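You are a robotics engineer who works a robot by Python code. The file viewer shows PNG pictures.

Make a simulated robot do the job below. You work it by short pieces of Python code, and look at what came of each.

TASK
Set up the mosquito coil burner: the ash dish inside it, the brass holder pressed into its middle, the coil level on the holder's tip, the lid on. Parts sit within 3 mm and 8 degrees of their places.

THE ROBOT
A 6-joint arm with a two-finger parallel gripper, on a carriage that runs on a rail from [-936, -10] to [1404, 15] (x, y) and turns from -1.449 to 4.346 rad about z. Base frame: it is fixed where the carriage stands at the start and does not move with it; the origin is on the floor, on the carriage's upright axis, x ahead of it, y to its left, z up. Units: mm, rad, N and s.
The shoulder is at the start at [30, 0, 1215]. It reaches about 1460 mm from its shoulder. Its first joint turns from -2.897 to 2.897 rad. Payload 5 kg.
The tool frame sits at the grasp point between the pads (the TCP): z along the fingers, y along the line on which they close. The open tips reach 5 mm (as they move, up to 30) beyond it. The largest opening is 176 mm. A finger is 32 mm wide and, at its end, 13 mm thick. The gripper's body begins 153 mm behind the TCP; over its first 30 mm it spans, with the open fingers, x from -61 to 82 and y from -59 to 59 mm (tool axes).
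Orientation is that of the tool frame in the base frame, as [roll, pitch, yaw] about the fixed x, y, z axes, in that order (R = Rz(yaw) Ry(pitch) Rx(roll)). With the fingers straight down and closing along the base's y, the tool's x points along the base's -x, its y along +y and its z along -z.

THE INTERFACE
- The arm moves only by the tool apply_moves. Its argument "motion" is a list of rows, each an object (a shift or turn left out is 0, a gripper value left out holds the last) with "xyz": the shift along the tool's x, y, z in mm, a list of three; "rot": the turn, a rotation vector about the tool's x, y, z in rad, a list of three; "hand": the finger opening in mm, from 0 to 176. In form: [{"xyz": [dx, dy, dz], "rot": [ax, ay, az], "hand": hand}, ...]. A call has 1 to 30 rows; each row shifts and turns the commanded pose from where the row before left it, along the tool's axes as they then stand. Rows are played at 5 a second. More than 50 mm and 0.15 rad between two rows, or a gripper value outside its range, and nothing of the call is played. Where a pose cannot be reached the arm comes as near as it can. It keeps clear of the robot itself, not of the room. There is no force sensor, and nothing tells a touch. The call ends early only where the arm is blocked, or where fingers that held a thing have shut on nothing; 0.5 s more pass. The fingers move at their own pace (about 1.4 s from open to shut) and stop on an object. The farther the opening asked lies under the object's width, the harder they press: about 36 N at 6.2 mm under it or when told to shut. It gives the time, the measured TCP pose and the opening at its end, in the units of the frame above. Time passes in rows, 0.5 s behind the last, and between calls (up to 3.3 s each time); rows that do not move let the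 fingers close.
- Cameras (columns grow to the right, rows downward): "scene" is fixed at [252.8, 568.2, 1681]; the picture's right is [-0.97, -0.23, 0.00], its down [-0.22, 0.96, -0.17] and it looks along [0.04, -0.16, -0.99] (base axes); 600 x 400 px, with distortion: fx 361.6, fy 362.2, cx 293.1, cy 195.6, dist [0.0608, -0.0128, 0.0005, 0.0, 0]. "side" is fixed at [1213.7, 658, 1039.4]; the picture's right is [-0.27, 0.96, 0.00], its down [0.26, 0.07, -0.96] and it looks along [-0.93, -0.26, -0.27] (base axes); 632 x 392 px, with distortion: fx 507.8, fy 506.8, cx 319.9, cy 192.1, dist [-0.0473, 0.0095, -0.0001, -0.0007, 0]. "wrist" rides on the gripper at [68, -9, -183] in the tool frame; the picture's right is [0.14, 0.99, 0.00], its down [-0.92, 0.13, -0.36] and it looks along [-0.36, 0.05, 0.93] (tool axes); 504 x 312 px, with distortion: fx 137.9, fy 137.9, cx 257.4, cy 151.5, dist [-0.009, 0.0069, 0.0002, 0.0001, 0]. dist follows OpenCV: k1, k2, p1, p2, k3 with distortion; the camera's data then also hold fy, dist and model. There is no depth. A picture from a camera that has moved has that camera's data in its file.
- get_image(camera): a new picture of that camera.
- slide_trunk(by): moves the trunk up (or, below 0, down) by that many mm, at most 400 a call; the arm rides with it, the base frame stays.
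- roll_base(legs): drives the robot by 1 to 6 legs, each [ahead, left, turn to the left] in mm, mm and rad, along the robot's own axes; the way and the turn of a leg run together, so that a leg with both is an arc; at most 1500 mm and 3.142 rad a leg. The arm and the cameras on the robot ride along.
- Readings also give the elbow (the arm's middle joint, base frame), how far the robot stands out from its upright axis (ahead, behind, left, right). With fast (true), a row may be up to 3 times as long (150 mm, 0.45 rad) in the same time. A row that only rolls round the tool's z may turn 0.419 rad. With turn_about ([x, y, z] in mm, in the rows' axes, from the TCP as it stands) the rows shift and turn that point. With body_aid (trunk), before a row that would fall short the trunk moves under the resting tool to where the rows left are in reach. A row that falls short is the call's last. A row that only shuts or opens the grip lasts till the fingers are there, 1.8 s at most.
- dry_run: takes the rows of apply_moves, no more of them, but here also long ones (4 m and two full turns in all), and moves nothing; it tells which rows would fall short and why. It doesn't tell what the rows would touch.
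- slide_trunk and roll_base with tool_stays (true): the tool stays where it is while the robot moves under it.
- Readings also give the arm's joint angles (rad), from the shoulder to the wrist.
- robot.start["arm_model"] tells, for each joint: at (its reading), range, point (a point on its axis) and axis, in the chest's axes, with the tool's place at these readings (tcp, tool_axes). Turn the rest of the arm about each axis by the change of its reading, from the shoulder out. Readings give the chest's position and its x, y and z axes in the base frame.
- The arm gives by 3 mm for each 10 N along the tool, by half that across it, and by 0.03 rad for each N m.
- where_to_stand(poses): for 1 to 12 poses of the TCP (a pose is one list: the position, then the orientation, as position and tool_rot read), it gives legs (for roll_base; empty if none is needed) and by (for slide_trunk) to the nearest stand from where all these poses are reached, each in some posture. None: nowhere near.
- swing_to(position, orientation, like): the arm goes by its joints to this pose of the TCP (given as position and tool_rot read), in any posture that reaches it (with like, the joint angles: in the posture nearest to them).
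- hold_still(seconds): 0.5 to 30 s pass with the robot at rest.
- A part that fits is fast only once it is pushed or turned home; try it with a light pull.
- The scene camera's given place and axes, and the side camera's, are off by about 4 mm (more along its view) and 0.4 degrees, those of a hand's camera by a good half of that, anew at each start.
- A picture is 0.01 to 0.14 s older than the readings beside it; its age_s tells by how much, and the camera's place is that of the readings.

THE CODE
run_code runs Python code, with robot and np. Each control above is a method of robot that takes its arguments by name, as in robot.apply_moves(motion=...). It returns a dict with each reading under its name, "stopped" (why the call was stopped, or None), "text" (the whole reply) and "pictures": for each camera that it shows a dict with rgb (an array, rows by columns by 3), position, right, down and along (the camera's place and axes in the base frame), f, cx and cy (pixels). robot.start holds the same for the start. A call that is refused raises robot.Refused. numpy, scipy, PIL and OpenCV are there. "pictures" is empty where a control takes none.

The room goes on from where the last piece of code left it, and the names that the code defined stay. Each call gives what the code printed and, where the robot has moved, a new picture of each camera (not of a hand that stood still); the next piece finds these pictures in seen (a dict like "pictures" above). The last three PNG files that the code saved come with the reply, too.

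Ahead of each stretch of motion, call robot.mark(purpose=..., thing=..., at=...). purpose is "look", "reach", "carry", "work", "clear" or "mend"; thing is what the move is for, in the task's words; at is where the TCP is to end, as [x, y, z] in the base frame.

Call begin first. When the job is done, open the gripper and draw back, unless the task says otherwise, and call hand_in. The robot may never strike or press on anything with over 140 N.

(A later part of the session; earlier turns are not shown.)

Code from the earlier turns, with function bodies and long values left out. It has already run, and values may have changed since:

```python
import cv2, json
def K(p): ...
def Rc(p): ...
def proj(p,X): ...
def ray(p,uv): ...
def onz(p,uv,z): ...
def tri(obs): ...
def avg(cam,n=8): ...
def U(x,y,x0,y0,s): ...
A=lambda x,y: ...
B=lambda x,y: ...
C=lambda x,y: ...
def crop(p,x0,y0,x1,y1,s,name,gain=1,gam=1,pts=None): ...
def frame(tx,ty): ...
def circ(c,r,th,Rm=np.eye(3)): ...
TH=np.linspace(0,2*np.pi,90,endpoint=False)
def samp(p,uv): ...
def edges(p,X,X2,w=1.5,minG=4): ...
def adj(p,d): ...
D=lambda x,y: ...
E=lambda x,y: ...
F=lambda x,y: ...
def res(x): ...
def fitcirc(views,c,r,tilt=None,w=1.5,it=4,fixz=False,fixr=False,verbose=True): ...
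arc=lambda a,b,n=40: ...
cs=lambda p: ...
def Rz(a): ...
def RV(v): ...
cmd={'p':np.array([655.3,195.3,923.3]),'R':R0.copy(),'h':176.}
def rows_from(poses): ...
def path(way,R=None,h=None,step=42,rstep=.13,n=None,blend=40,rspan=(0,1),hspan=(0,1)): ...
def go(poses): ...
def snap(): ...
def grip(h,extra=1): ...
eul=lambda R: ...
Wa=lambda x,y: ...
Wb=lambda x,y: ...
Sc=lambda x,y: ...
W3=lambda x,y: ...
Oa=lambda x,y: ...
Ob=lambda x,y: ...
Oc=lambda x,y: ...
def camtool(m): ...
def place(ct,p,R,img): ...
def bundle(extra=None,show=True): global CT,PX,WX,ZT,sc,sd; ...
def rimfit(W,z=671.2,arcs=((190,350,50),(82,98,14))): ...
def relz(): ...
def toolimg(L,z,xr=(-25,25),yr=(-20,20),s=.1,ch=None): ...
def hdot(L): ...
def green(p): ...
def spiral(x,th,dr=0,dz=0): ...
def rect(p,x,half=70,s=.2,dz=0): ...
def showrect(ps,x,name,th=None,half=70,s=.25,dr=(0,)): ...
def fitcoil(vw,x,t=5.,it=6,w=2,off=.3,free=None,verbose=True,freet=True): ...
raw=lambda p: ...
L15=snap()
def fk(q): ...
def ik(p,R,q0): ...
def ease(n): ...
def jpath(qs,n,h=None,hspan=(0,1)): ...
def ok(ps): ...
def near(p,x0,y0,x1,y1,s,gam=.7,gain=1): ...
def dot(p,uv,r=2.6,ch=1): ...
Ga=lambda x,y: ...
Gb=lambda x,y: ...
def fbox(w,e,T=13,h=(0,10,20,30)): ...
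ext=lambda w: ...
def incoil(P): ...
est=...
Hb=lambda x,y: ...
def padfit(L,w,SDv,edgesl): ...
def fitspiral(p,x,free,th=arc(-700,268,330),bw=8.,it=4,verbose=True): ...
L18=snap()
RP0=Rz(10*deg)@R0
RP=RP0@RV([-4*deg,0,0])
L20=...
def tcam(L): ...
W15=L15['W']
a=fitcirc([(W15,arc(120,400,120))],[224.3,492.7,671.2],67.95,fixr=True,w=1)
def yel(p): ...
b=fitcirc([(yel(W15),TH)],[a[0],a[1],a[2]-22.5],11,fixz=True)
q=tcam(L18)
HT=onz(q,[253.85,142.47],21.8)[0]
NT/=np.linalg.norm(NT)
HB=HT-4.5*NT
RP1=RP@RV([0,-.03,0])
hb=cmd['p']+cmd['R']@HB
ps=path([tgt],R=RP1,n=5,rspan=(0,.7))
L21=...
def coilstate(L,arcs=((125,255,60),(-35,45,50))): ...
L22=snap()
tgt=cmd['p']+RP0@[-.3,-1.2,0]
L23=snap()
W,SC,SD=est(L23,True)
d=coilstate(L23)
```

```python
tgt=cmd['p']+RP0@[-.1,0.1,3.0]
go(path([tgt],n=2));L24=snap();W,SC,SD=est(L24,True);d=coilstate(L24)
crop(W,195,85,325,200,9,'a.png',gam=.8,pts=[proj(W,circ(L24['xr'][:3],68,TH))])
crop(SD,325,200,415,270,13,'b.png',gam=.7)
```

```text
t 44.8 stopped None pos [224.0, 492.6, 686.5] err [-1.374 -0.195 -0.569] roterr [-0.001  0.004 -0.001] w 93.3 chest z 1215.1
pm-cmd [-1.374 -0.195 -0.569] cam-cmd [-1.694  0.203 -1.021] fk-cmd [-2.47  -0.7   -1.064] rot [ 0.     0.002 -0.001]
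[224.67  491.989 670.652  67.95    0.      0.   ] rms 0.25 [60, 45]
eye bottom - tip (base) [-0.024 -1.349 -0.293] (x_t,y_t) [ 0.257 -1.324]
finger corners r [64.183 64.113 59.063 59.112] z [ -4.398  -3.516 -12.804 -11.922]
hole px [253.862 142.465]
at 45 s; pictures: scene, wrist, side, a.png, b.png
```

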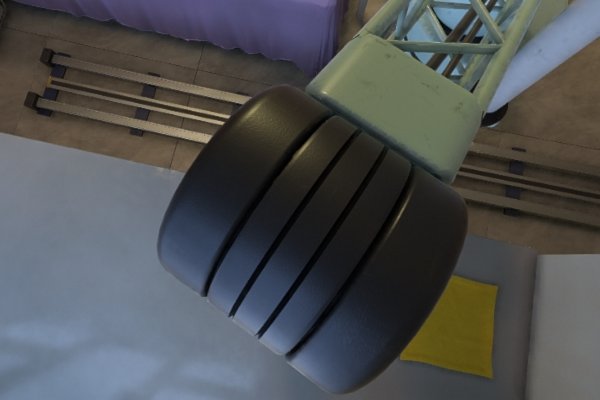

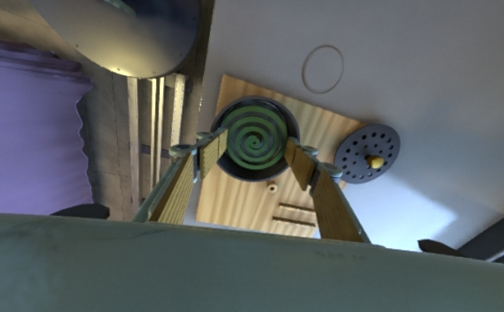

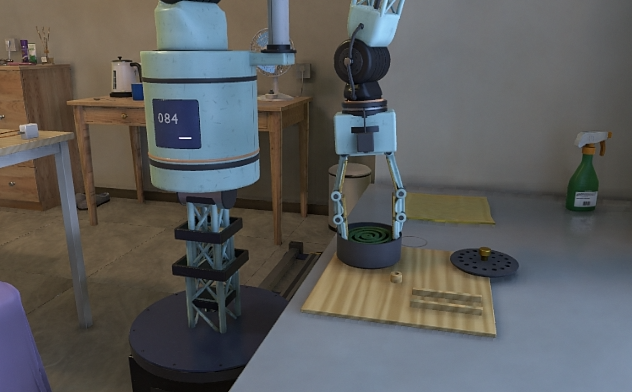

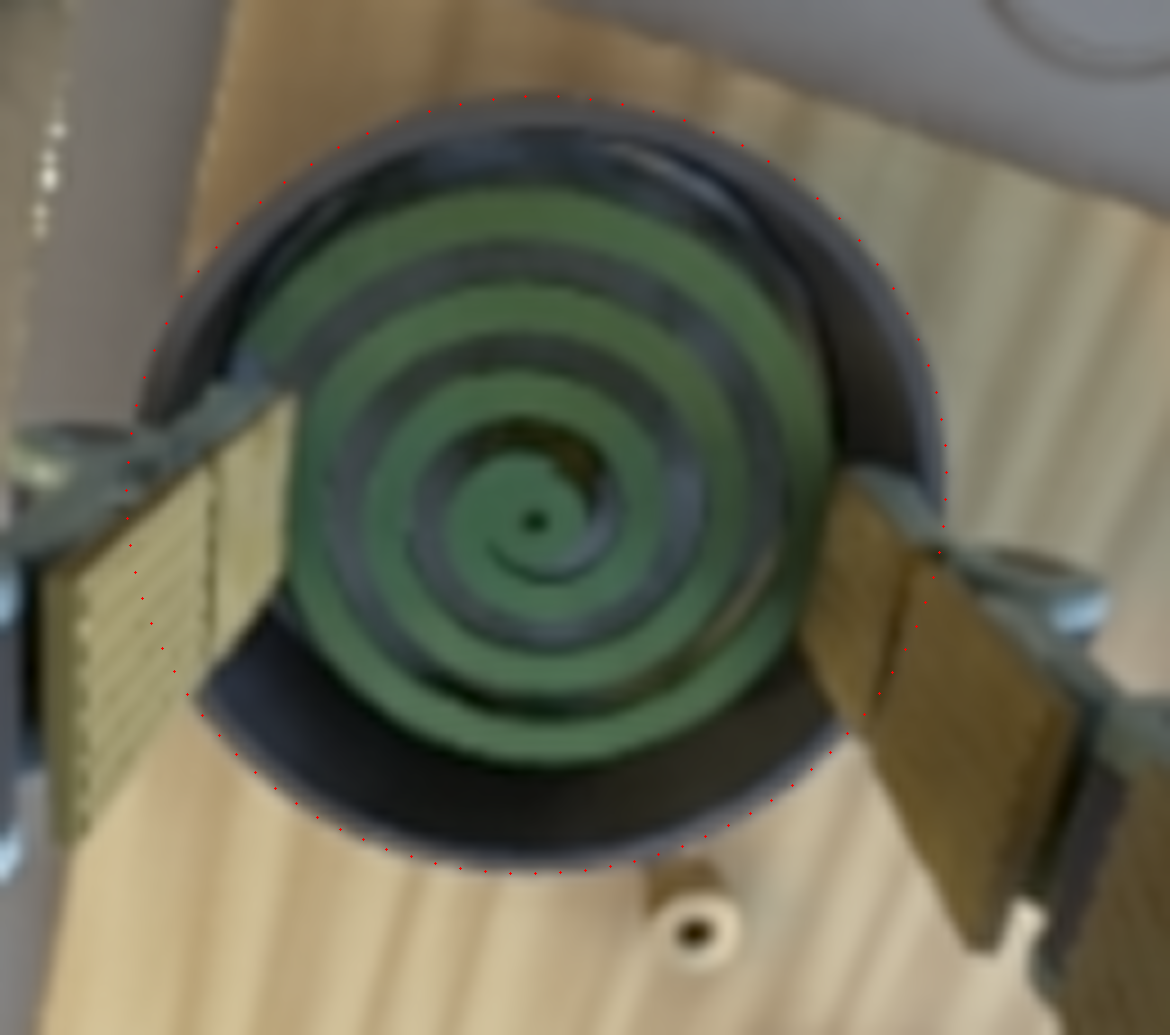

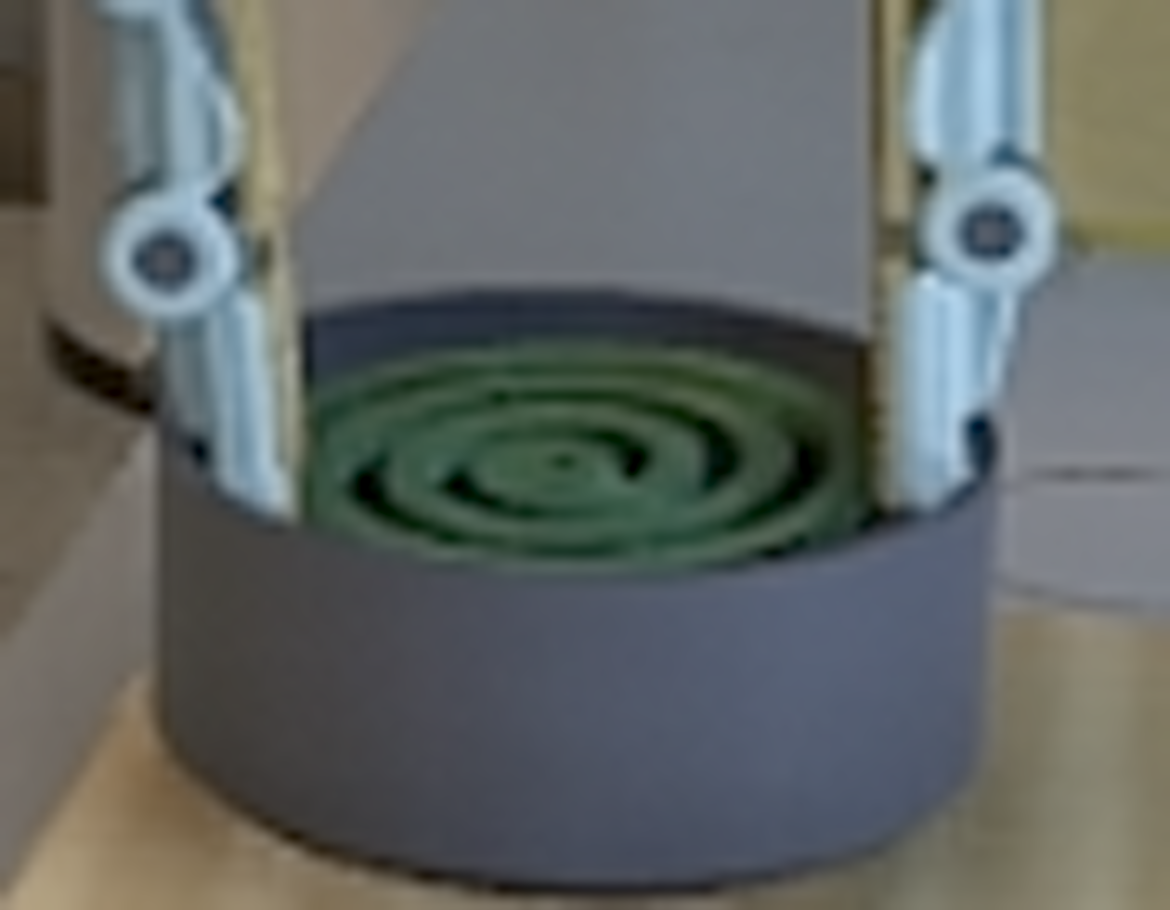

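```python
tgt=cmd['p']+RP0@[-.15,1.7,0.4]
go(path([tgt],n=2));L25=snap();W,SC,SD=est(L25,True);d=coilstate(L25)
for L in(L24,L25):
    xr=L['xr'];th=np.r_[arc(112,262,31),arc(-50,60,23)]
    e,n,okk=edges(L['W'],circ(xr[:3],67.95,th),circ(xr[:3],67.95,th+.01),1.2)
    print(np.where(okk,((e-proj(L['W'],circ(xr[:3],67.95,th)))*n).sum(1),np.nan).round(1))
    e,n,okk=edges(L['W'],circ(xr[:3],63.9,th),circ(xr[:3],63.9,th+.01),1.2)
    print(np.where(okk,((e-proj(L['W'],circ(xr[:3],63.9,th)))*n).sum(1),np.nan).round(1))
crop(W,195,85,325,200,9,'a.png',gam=.8,pts=[proj(W,circ(L25['xr'][:3],68,TH))])
crop(SD,325,200,415,270,13,'b.png',gam=.7)
crop(W,236,124,272,160,28,'c.png',gam=.7,gain=1.5,pts=[proj(W,circ(L25['xr'][:3]+[.2,0,-22.5],11,TH)),proj(W,circ(L25['xr'][:3]+[.2,0,-10.6],1.85,TH[::5]))])
```

```text
t 45.6 stopped None pos [224.0, 493.4, 684.1] err [-1.227 -1.095 -2.569] roterr [ 0.001  0.004 -0.001] w 93.3 chest z 1215.0
pm-cmd [-1.227 -1.095 -2.569] cam-cmd [-0.32  -0.553 -1.202] fk-cmd [-1.74  -0.635 -1.386] rot [ 0.001  0.003 -0.   ]
[224.909 491.723 670.06   67.95    0.      0.   ] rms 0.15 [60, 45]
eye bottom - tip (base) [ 0.349 -0.186 -1.193] (x_t,y_t) [-0.312 -0.244]
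finger corners r [65.087 65.295 57.868 58.23 ] z [ -5.242  -4.361 -13.754 -12.873]
hole px [253.737 142.555]
[ 0.1  0.1  0.   0.  -0.1 -0.1  0.1  0.   0.1  0.1  0.1  0.1  0.1  0.3  0.1  0.1 -0.1 -0.7 -0.8 -0.5 -0.7 -0.3 -0.1  0.1  0.1  0.2  0.2  0.1  0.2  0.1  0.
  nan -0.1  0.   0.   0.  -0.1 -0.1 -0.1 -0.1  0.   0.  -0.1  0.   0.1  0.1 -0.2  0.1  nan  nan -0.2 -0.1 -0.1 -0.2]
[-0.1 -0.3  0.1  0.   0.1  0.1  0.2  0.1  0.1  0.2  0.2  0.6  0.4  0.1  nan  1.1 -0.2 -0.1 -0.1  0.1 -0.1  0.1  0.3  0.1  0.3  0.5  0.6  0.3  0.2  0.2  0.3
  0.6  0.   nan  0.   nan  nan  nan  nan  nan  nan  nan  nan  nan  nan  nan -0.1 -0.2  0.  -0.1  0.1 -0.1 -0.1  nan]
[ 0.   0.   0.1 -0.1 -0.2  0.  -0.1  0.   0.1  0.1  0.   0.   0.1  0.1  0.   0.  -0.3  0.2 -0.4 -0.3  0.  -0.5  0.2  0.   0.   0.1  0.   0.1  0.4  0.   0.2
  1.1 -0.2 -0.1  0.   0.  -0.1  0.   0.  -0.1  0.   0.  -0.1  0.   0.2  0.1 -0.2  0.   nan  0.2 -0.1  0.   0.  -0.1]
[-0.6  0.1 -0.1  0.1  0.1  0.1  0.1  0.1  0.2  0.1  0.1  nan  0.7  0.2  nan -0.3  0.  -0.6 -0.3 -0.2  0.1  0.1  0.   0.   0.2  0.3  0.2  0.2  0.1  0.   0.2
  nan  0.   0.   0.   nan  0.   nan  nan  nan  nan  nan  nan  nan  nan  nan -0.3  0.   0.   0.   0.1  0.   0.1  nan]
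at 46 s; pictures: scene, wrist, side, a.png, b.png, c.png
```

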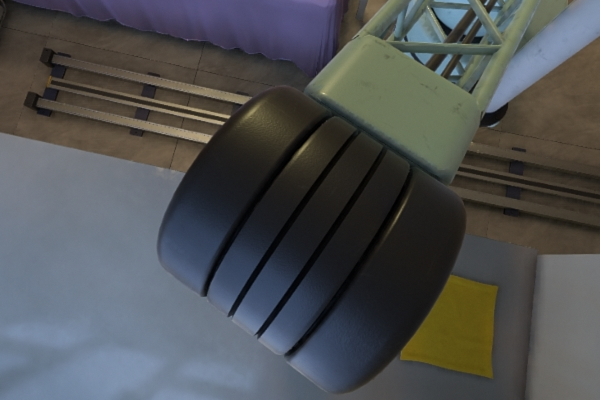

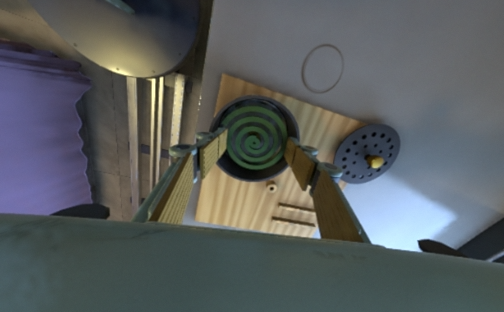

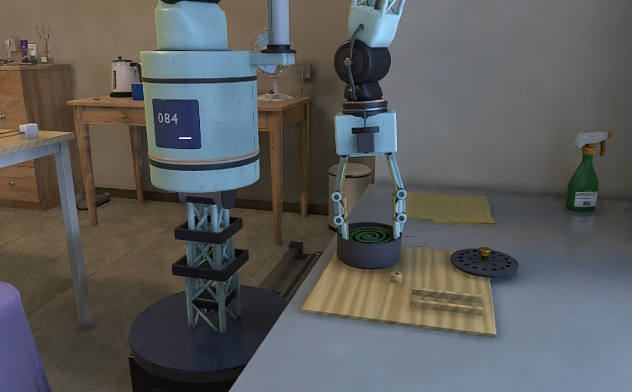

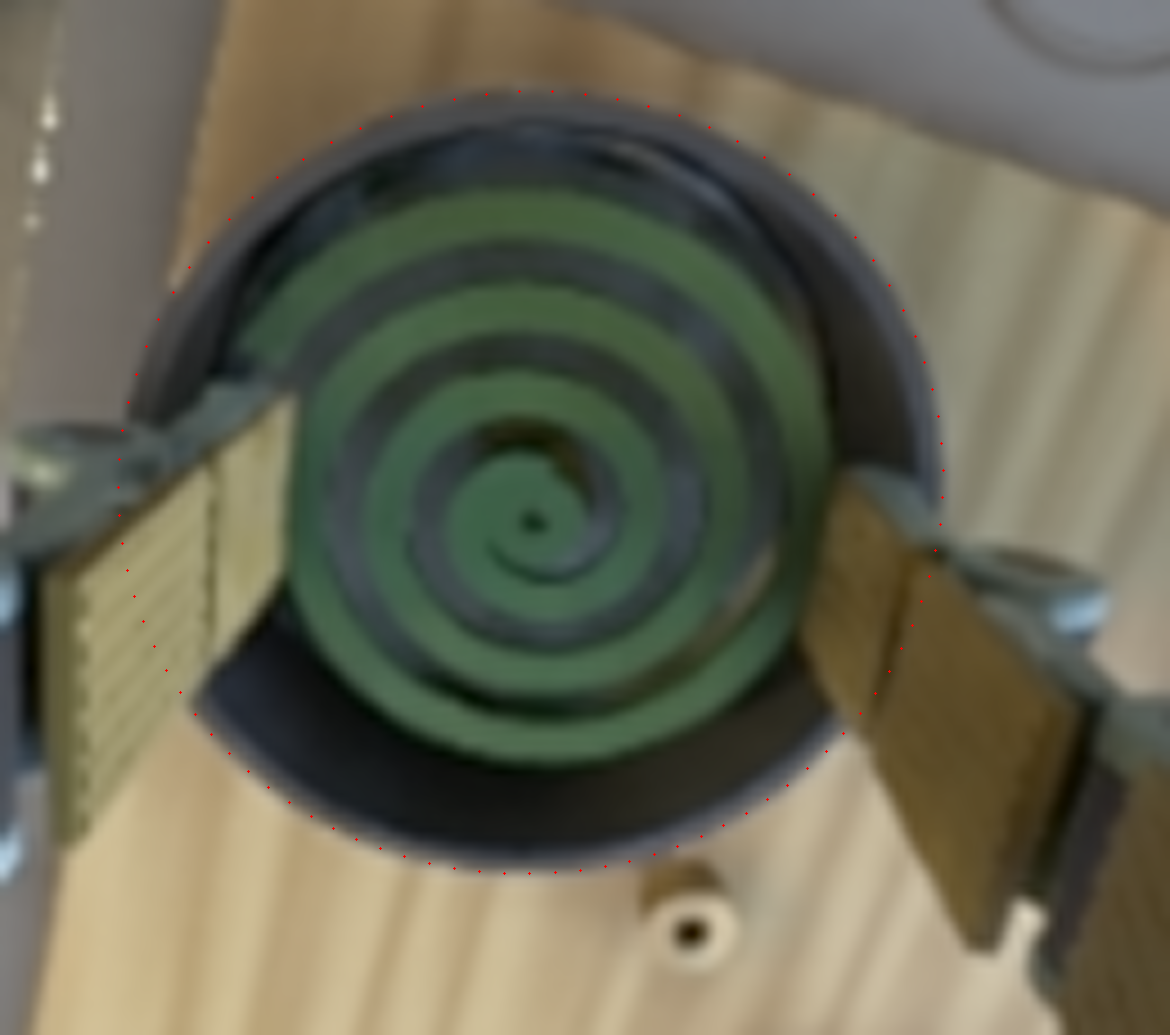

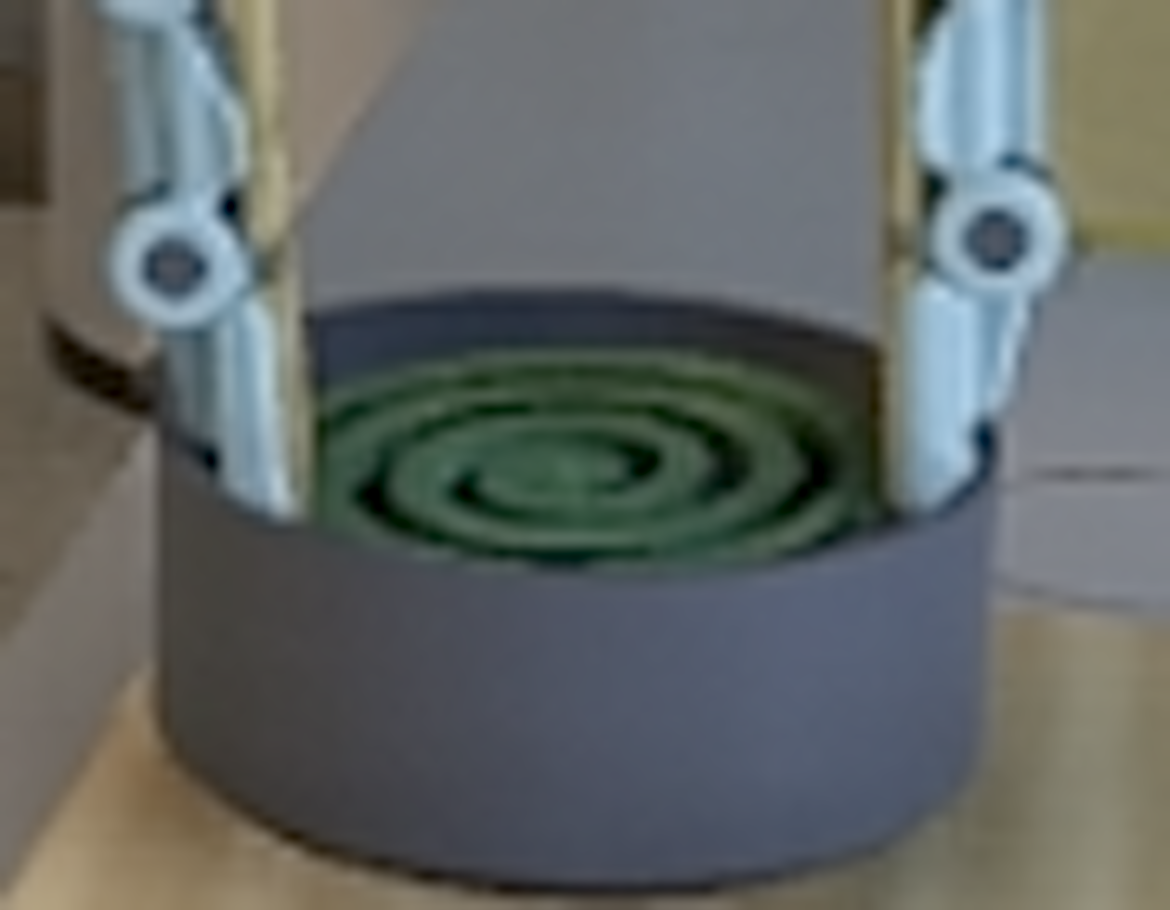

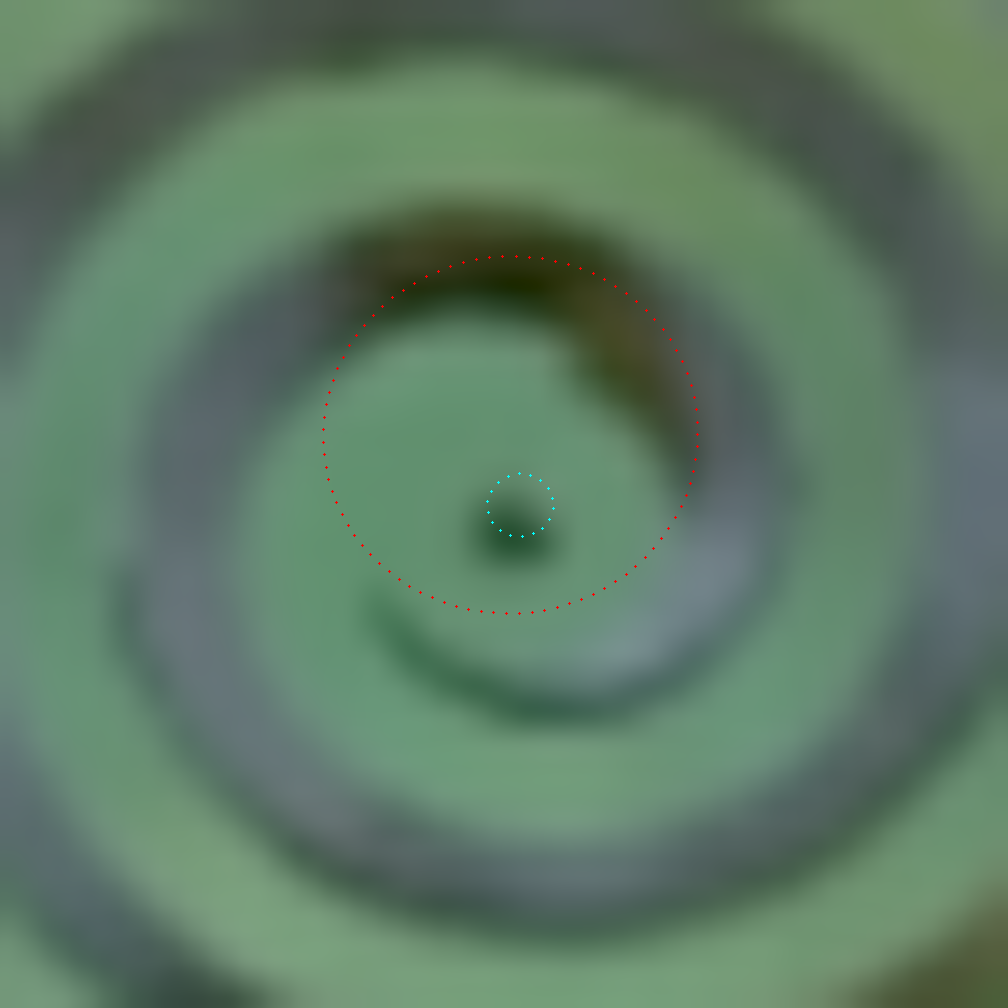

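```python
from scipy.signal import find_peaks
def coilshift(La,Lb):
    A_=La['wr']['rgbf'];B_=Lb['wr']['rgbf']
    g=lambda im:(im[...,1]-(im[...,0]+im[...,2])/2).astype(np.float32)
    m=np.zeros(A_.shape[:2],np.uint8);cv2.circle(m,(256,139),29,255,-1);cv2.circle(m,(253,138),9,0,-1)
    M=np.eye(2,3,dtype=np.float32)
    cc,M=cv2.findTransformECC(g(A_),g(B_),M,cv2.MOTION_AFFINE,(3,100,1e-6),m,1)
    print('coil shift px',M@[254,142.5,1]-[254,142.5],'scale',M[0,0],M[1,1],'cc',round(cc,3))
tgt=cmd['p']+RP0@[.1,0.2,3.0]
go(path([tgt],n=2));L26=snap();W,SC,SD=est(L26,True);d=coilstate(L26);coilshift(L24,L25);coilshift(L24,L26)
crop(W,195,85,325,200,9,'a.png',gam=.8,pts=[proj(W,circ(L26['xr'][:3],68,TH))])
crop(SD,325,200,415,270,13,'b.png',gam=.7)
crop(W,236,124,272,160,28,'c.png',gam=.7,gain=1.5,pts=[proj(W,circ(L26['xr'][:3]+[.2,0,-22.5],11,TH))])
```

```text
t 46.3 stopped None pos [223.9, 494.3, 683.9] err [-1.194 -0.375  0.231] roterr [-0.001  0.002 -0.001] w 93.3 chest z 1215.1
pm-cmd [-1.194 -0.375  0.231] cam-cmd [-0.352 -0.291  0.375] fk-cmd [-1.459  0.065  0.447] rot [ 0.001  0.001 -0.   ]
[225.202 492.196 670.649  67.95    0.      0.   ] rms 0.2 [60, 44]
eye bottom - tip (base) [-0.041  0.002 -2.592] (x_t,y_t) [0.04  0.009]
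finger corners r [65.423 65.454 57.72  57.889] z [ -6.698  -5.776 -15.14  -14.219]
hole px [253.847 142.493]
coil shift px [-0.012 -0.015] scale 0.9994467 1.0003836 cc 0.998
coil shift px [-0.016 -0.018] scale 0.99967915 0.99986076 cc 0.997
at 46 s; pictures: scene, wrist, side, a.png, b.png, c.png
```

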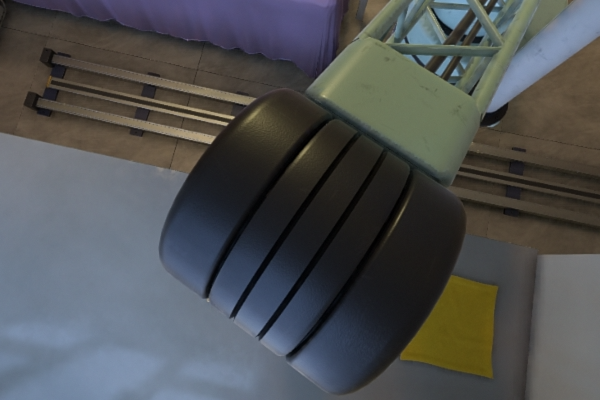

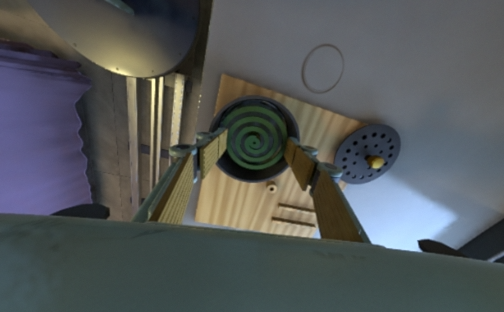

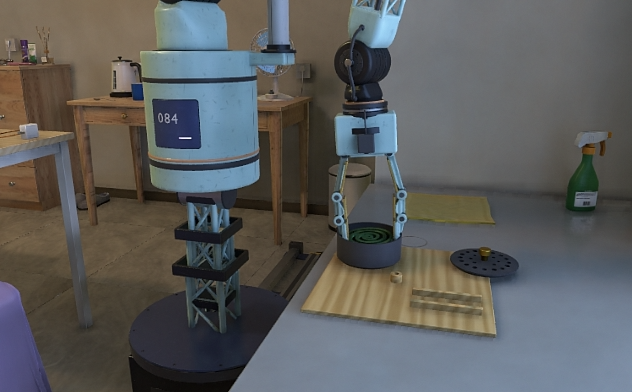

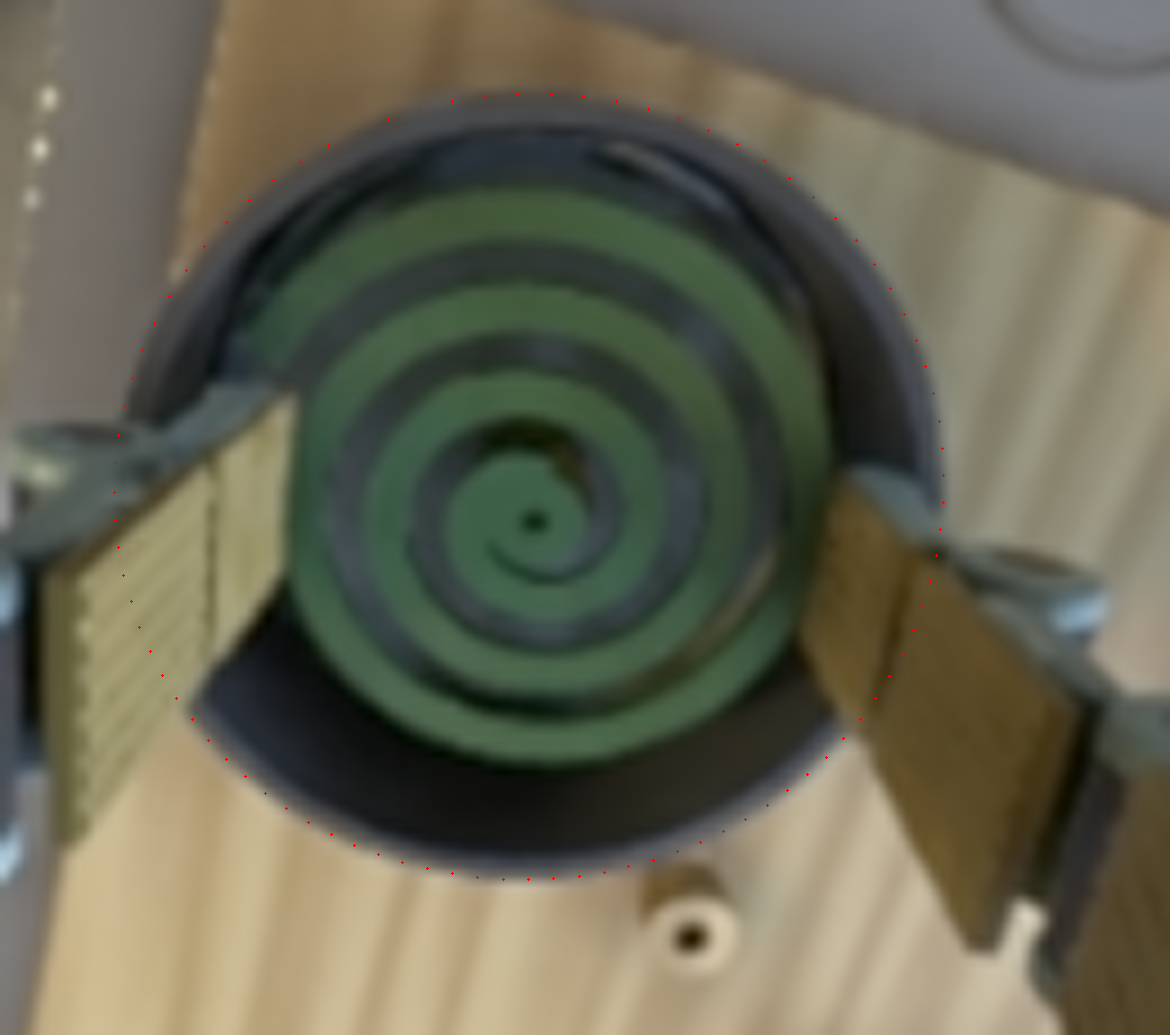

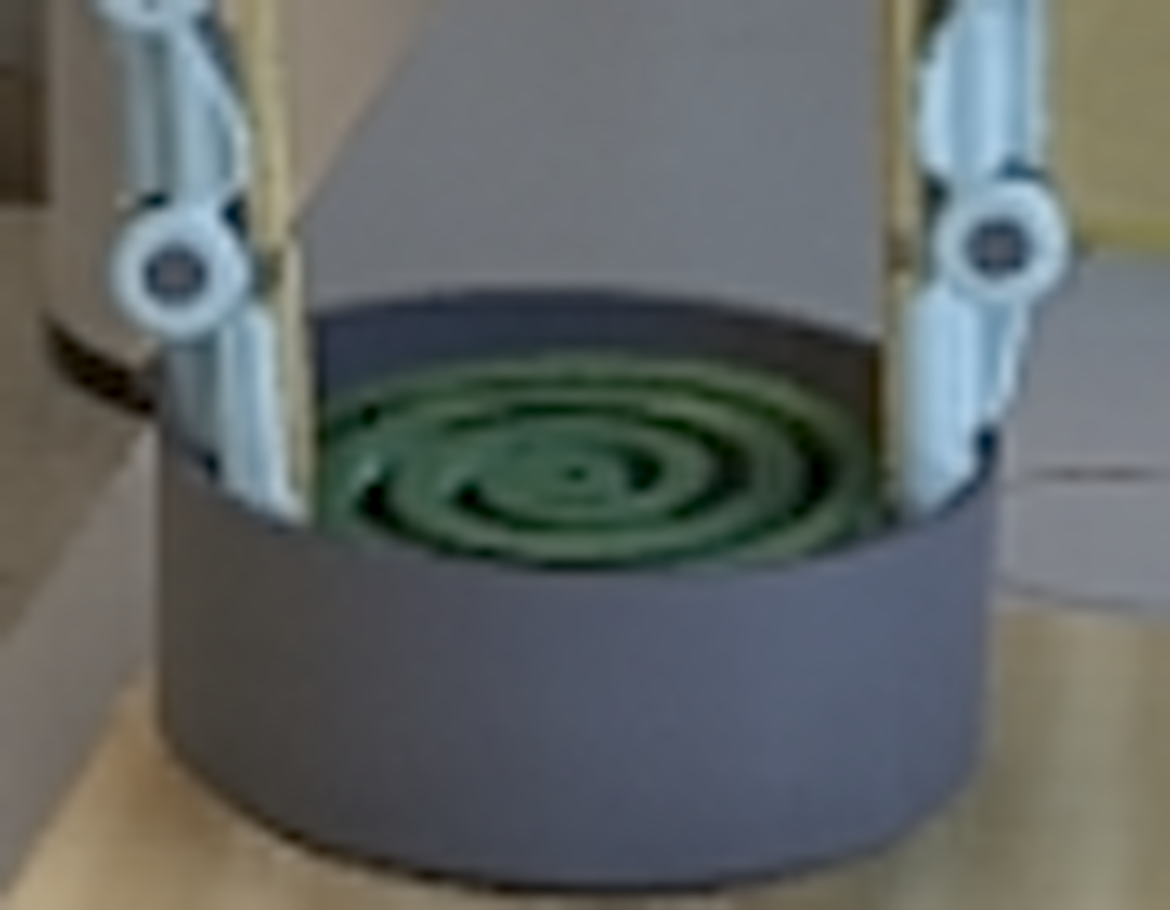

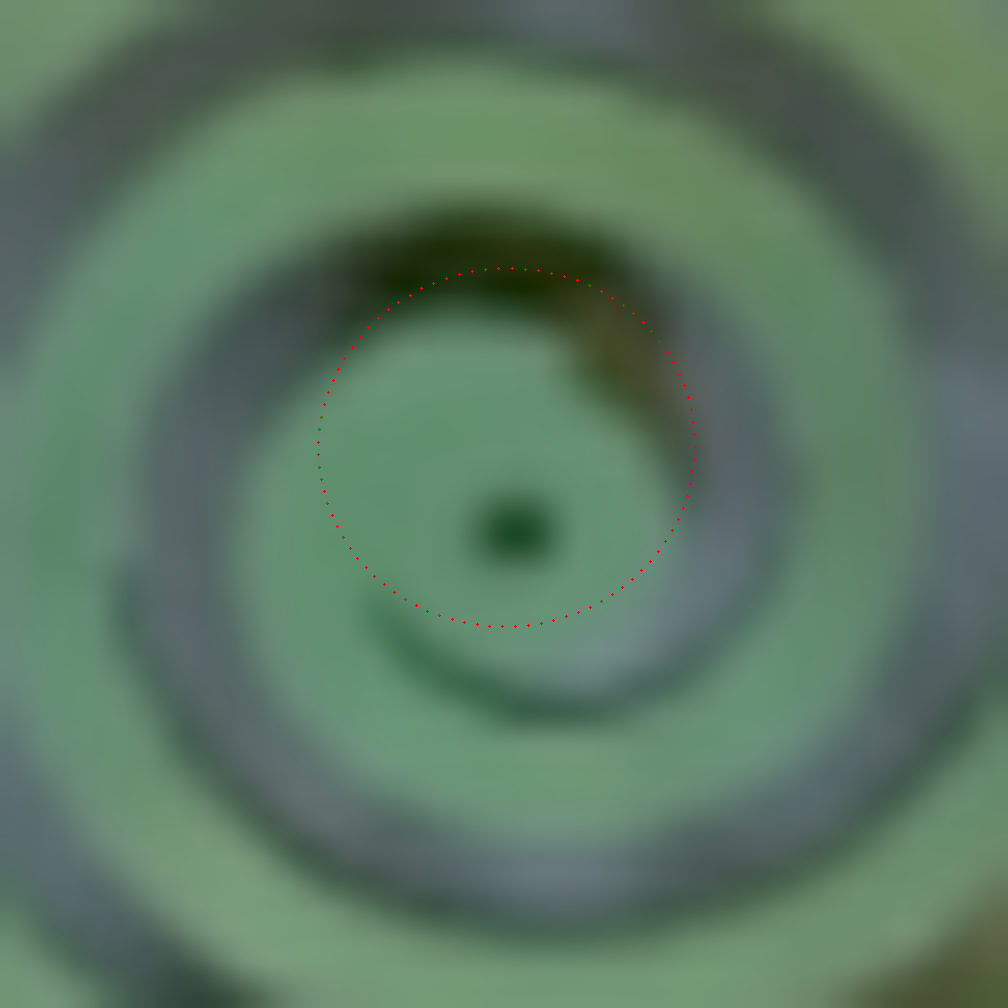

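```python
hb=cmd['p']+cmd['R']@HB
RP2=RV(RP0[:,0]*.012)@RP1
print(RP1@NT,RP2@NT)
tgt=hb+RP0@[0,0,2.2]-RP2@HB
go(path([tgt],R=RP2,n=2));L27=snap();W,SC,SD=est(L27,True);d=coilstate(L27);coilshift(L24,L27)
crop(W,195,85,325,200,9,'a.png',gam=.8,pts=[proj(W,circ(L27['xr'][:3],68,TH))])
crop(SD,325,200,415,270,13,'b.png',gam=.7)
crop(W,236,124,272,160,28,'c.png',gam=.7,gain=1.5,pts=[proj(W,circ(L27['xr'][:3]+[.2,0,-22.5],11,TH))])
```

```text
[ 0.029 -0.048  0.998] [ 0.027 -0.036  0.999]
t 47.1 stopped None pos [223.6, 496.5, 681.3] err [-1.438  1.512 -0.139] roterr [-0.    -0.    -0.002] w 93.3 chest z 1215.1
pm-cmd [-1.438  1.512 -0.139] cam-cmd [-2.713  0.401  1.279] fk-cmd [-2.264 -0.089  0.579] rot [ 0.     0.001 -0.003]
[223.99  493.424 670.614  67.95    0.      0.   ] rms 0.21 [60, 47]
eye bottom - tip (base) [-0.121  0.05  -4.488] (x_t,y_t) [0.11 0.07]
finger corners r [65.574 65.58  57.7   57.82 ] z [ -9.401  -8.46  -16.349 -15.409]
hole px [253.846 142.489]
coil shift px [-0.022  0.002] scale 1.0010484 0.9980572 cc 0.992
at 47 s; pictures: scene, wrist, side, a.png, b.png, c.png
```

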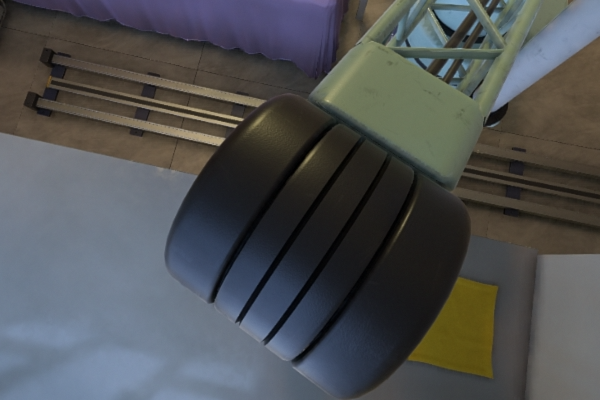

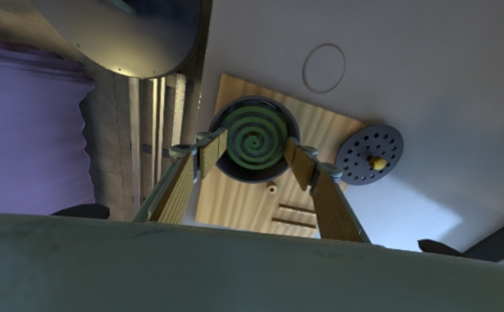

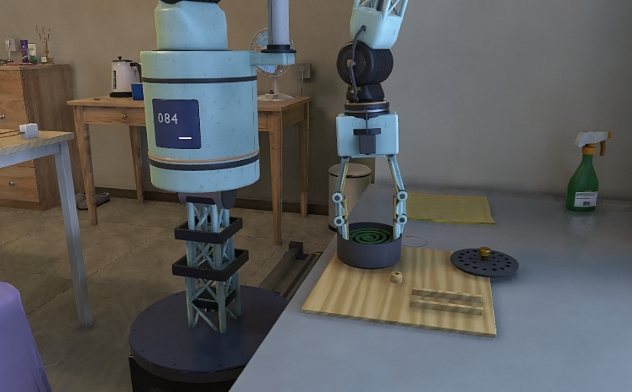

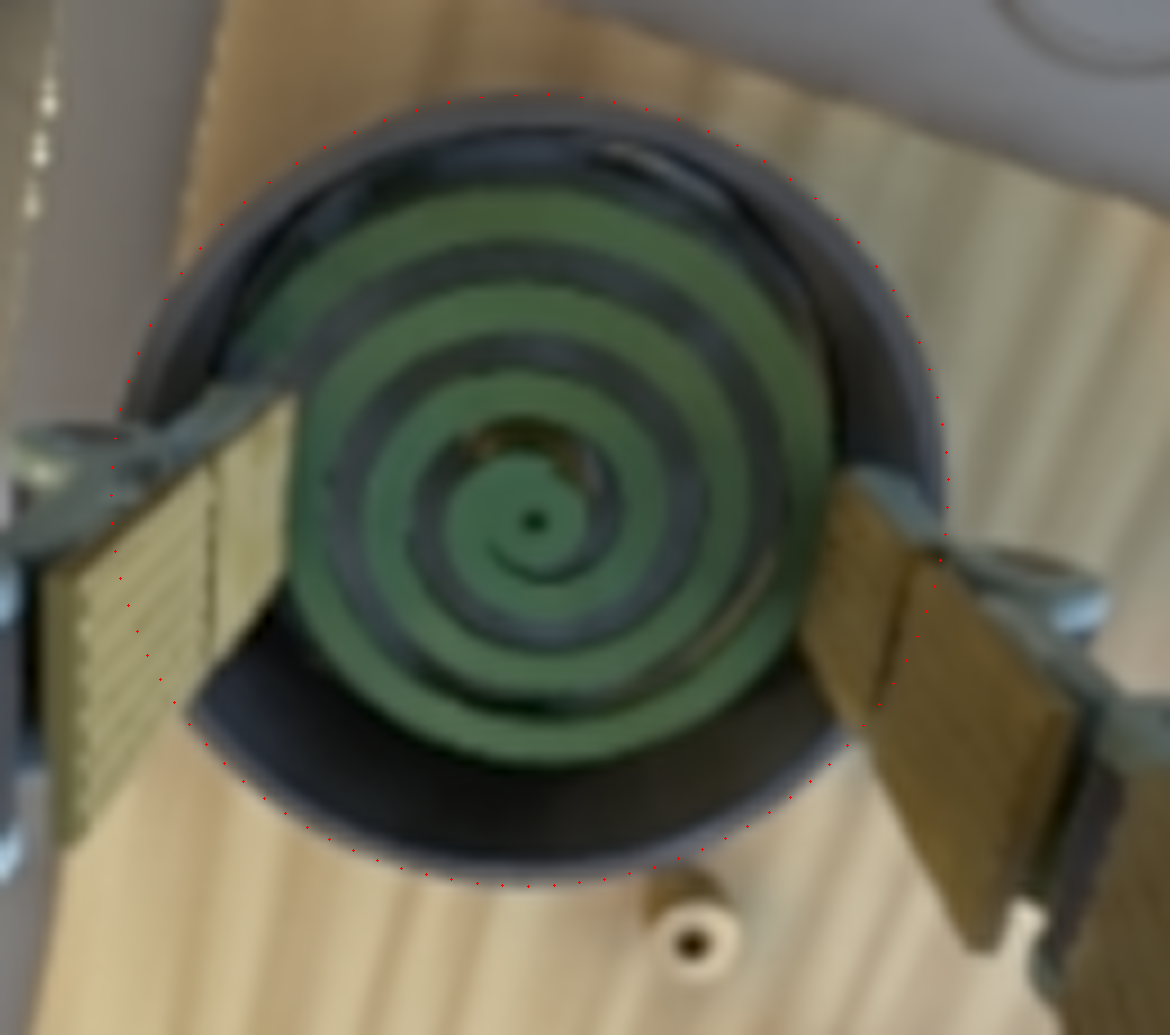

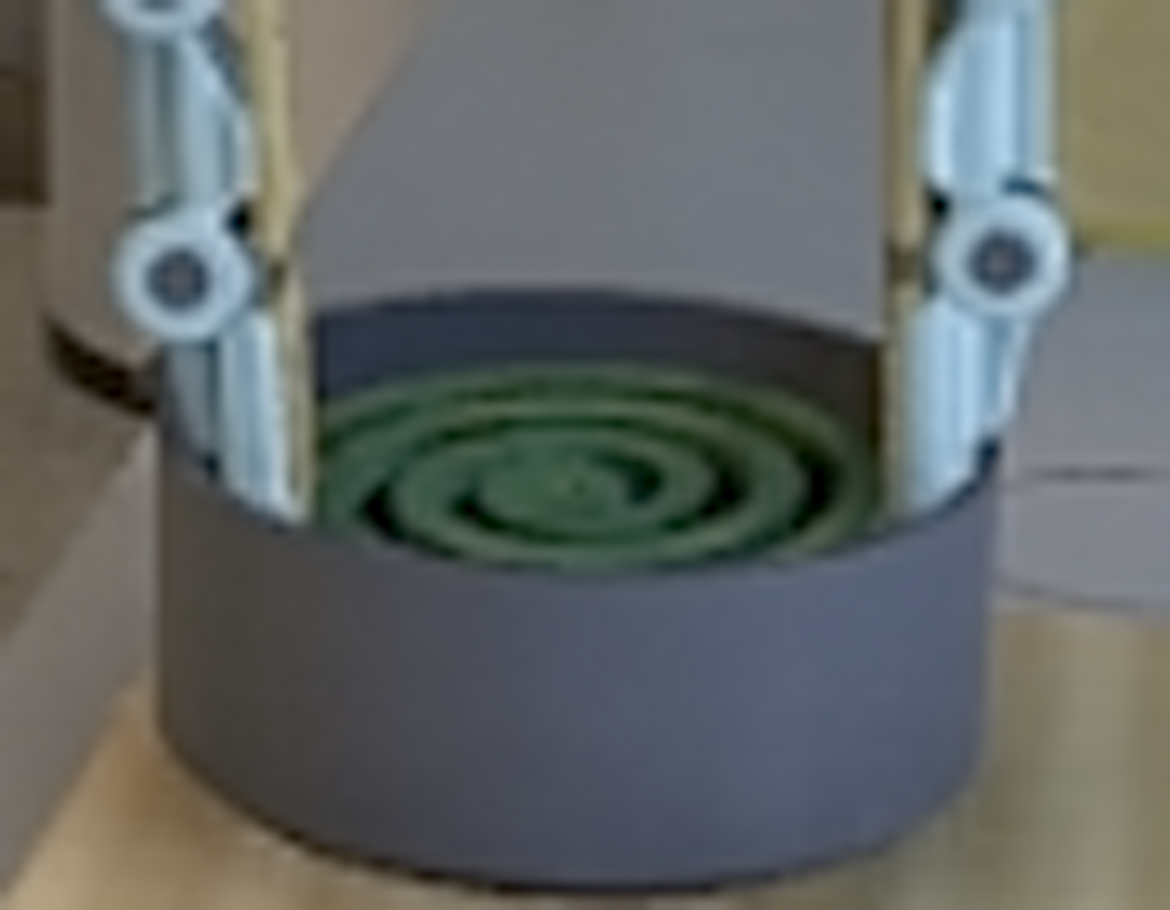

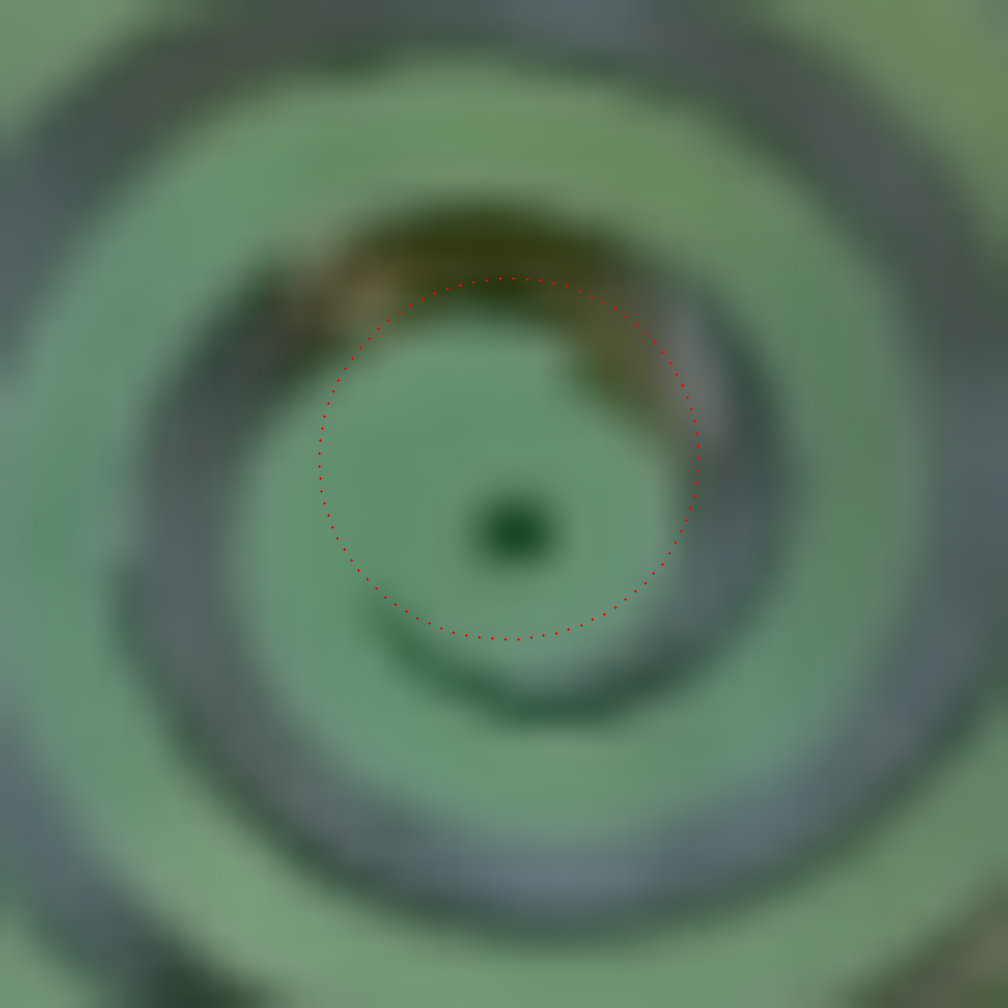

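```python
go(path([cmd['p']+RP0@[0,0,3.0]],n=2));L28=snap();W,SC,SD=est(L28,True);d=coilstate(L28);coilshift(L24,L28)
crop(W,195,85,325,200,9,'a.png',gam=.8,pts=[proj(W,circ(L28['xr'][:3],68,TH))])
crop(SD,325,200,415,270,13,'b.png',gam=.7)
crop(W,236,124,272,160,28,'c.png',gam=.7,gain=1.5,pts=[proj(W,circ(L28['xr'][:3]+[.2,0,-22.5],11,TH))])
```

```text
t 47.8 stopped None pos [224.2, 494.4, 682.4] err [-0.838 -0.588  3.961] roterr [ 0.005  0.003 -0.   ] w 93.3 chest z 1215.1
pm-cmd [-0.838 -0.588  3.961] cam-cmd [-0.475  1.033  3.111] fk-cmd [-0.796  0.103  2.144] rot [ 0.006  0.003 -0.   ]
[225.257 492.653 671.831  67.95    0.      0.   ] rms 0.2 [60, 46]
eye bottom - tip (base) [-0.017  0.228 -5.754] (x_t,y_t) [-0.022  0.227]
finger corners r [65.661 65.73  57.505 57.703] z [-10.299  -9.394 -17.903 -16.999]
hole px [253.835 142.479]
coil shift px [-0.043 -0.026] scale 1.0013134 1.0011048 cc 0.991
at 48 s; pictures: scene, wrist, side, a.png, b.png, c.png
```

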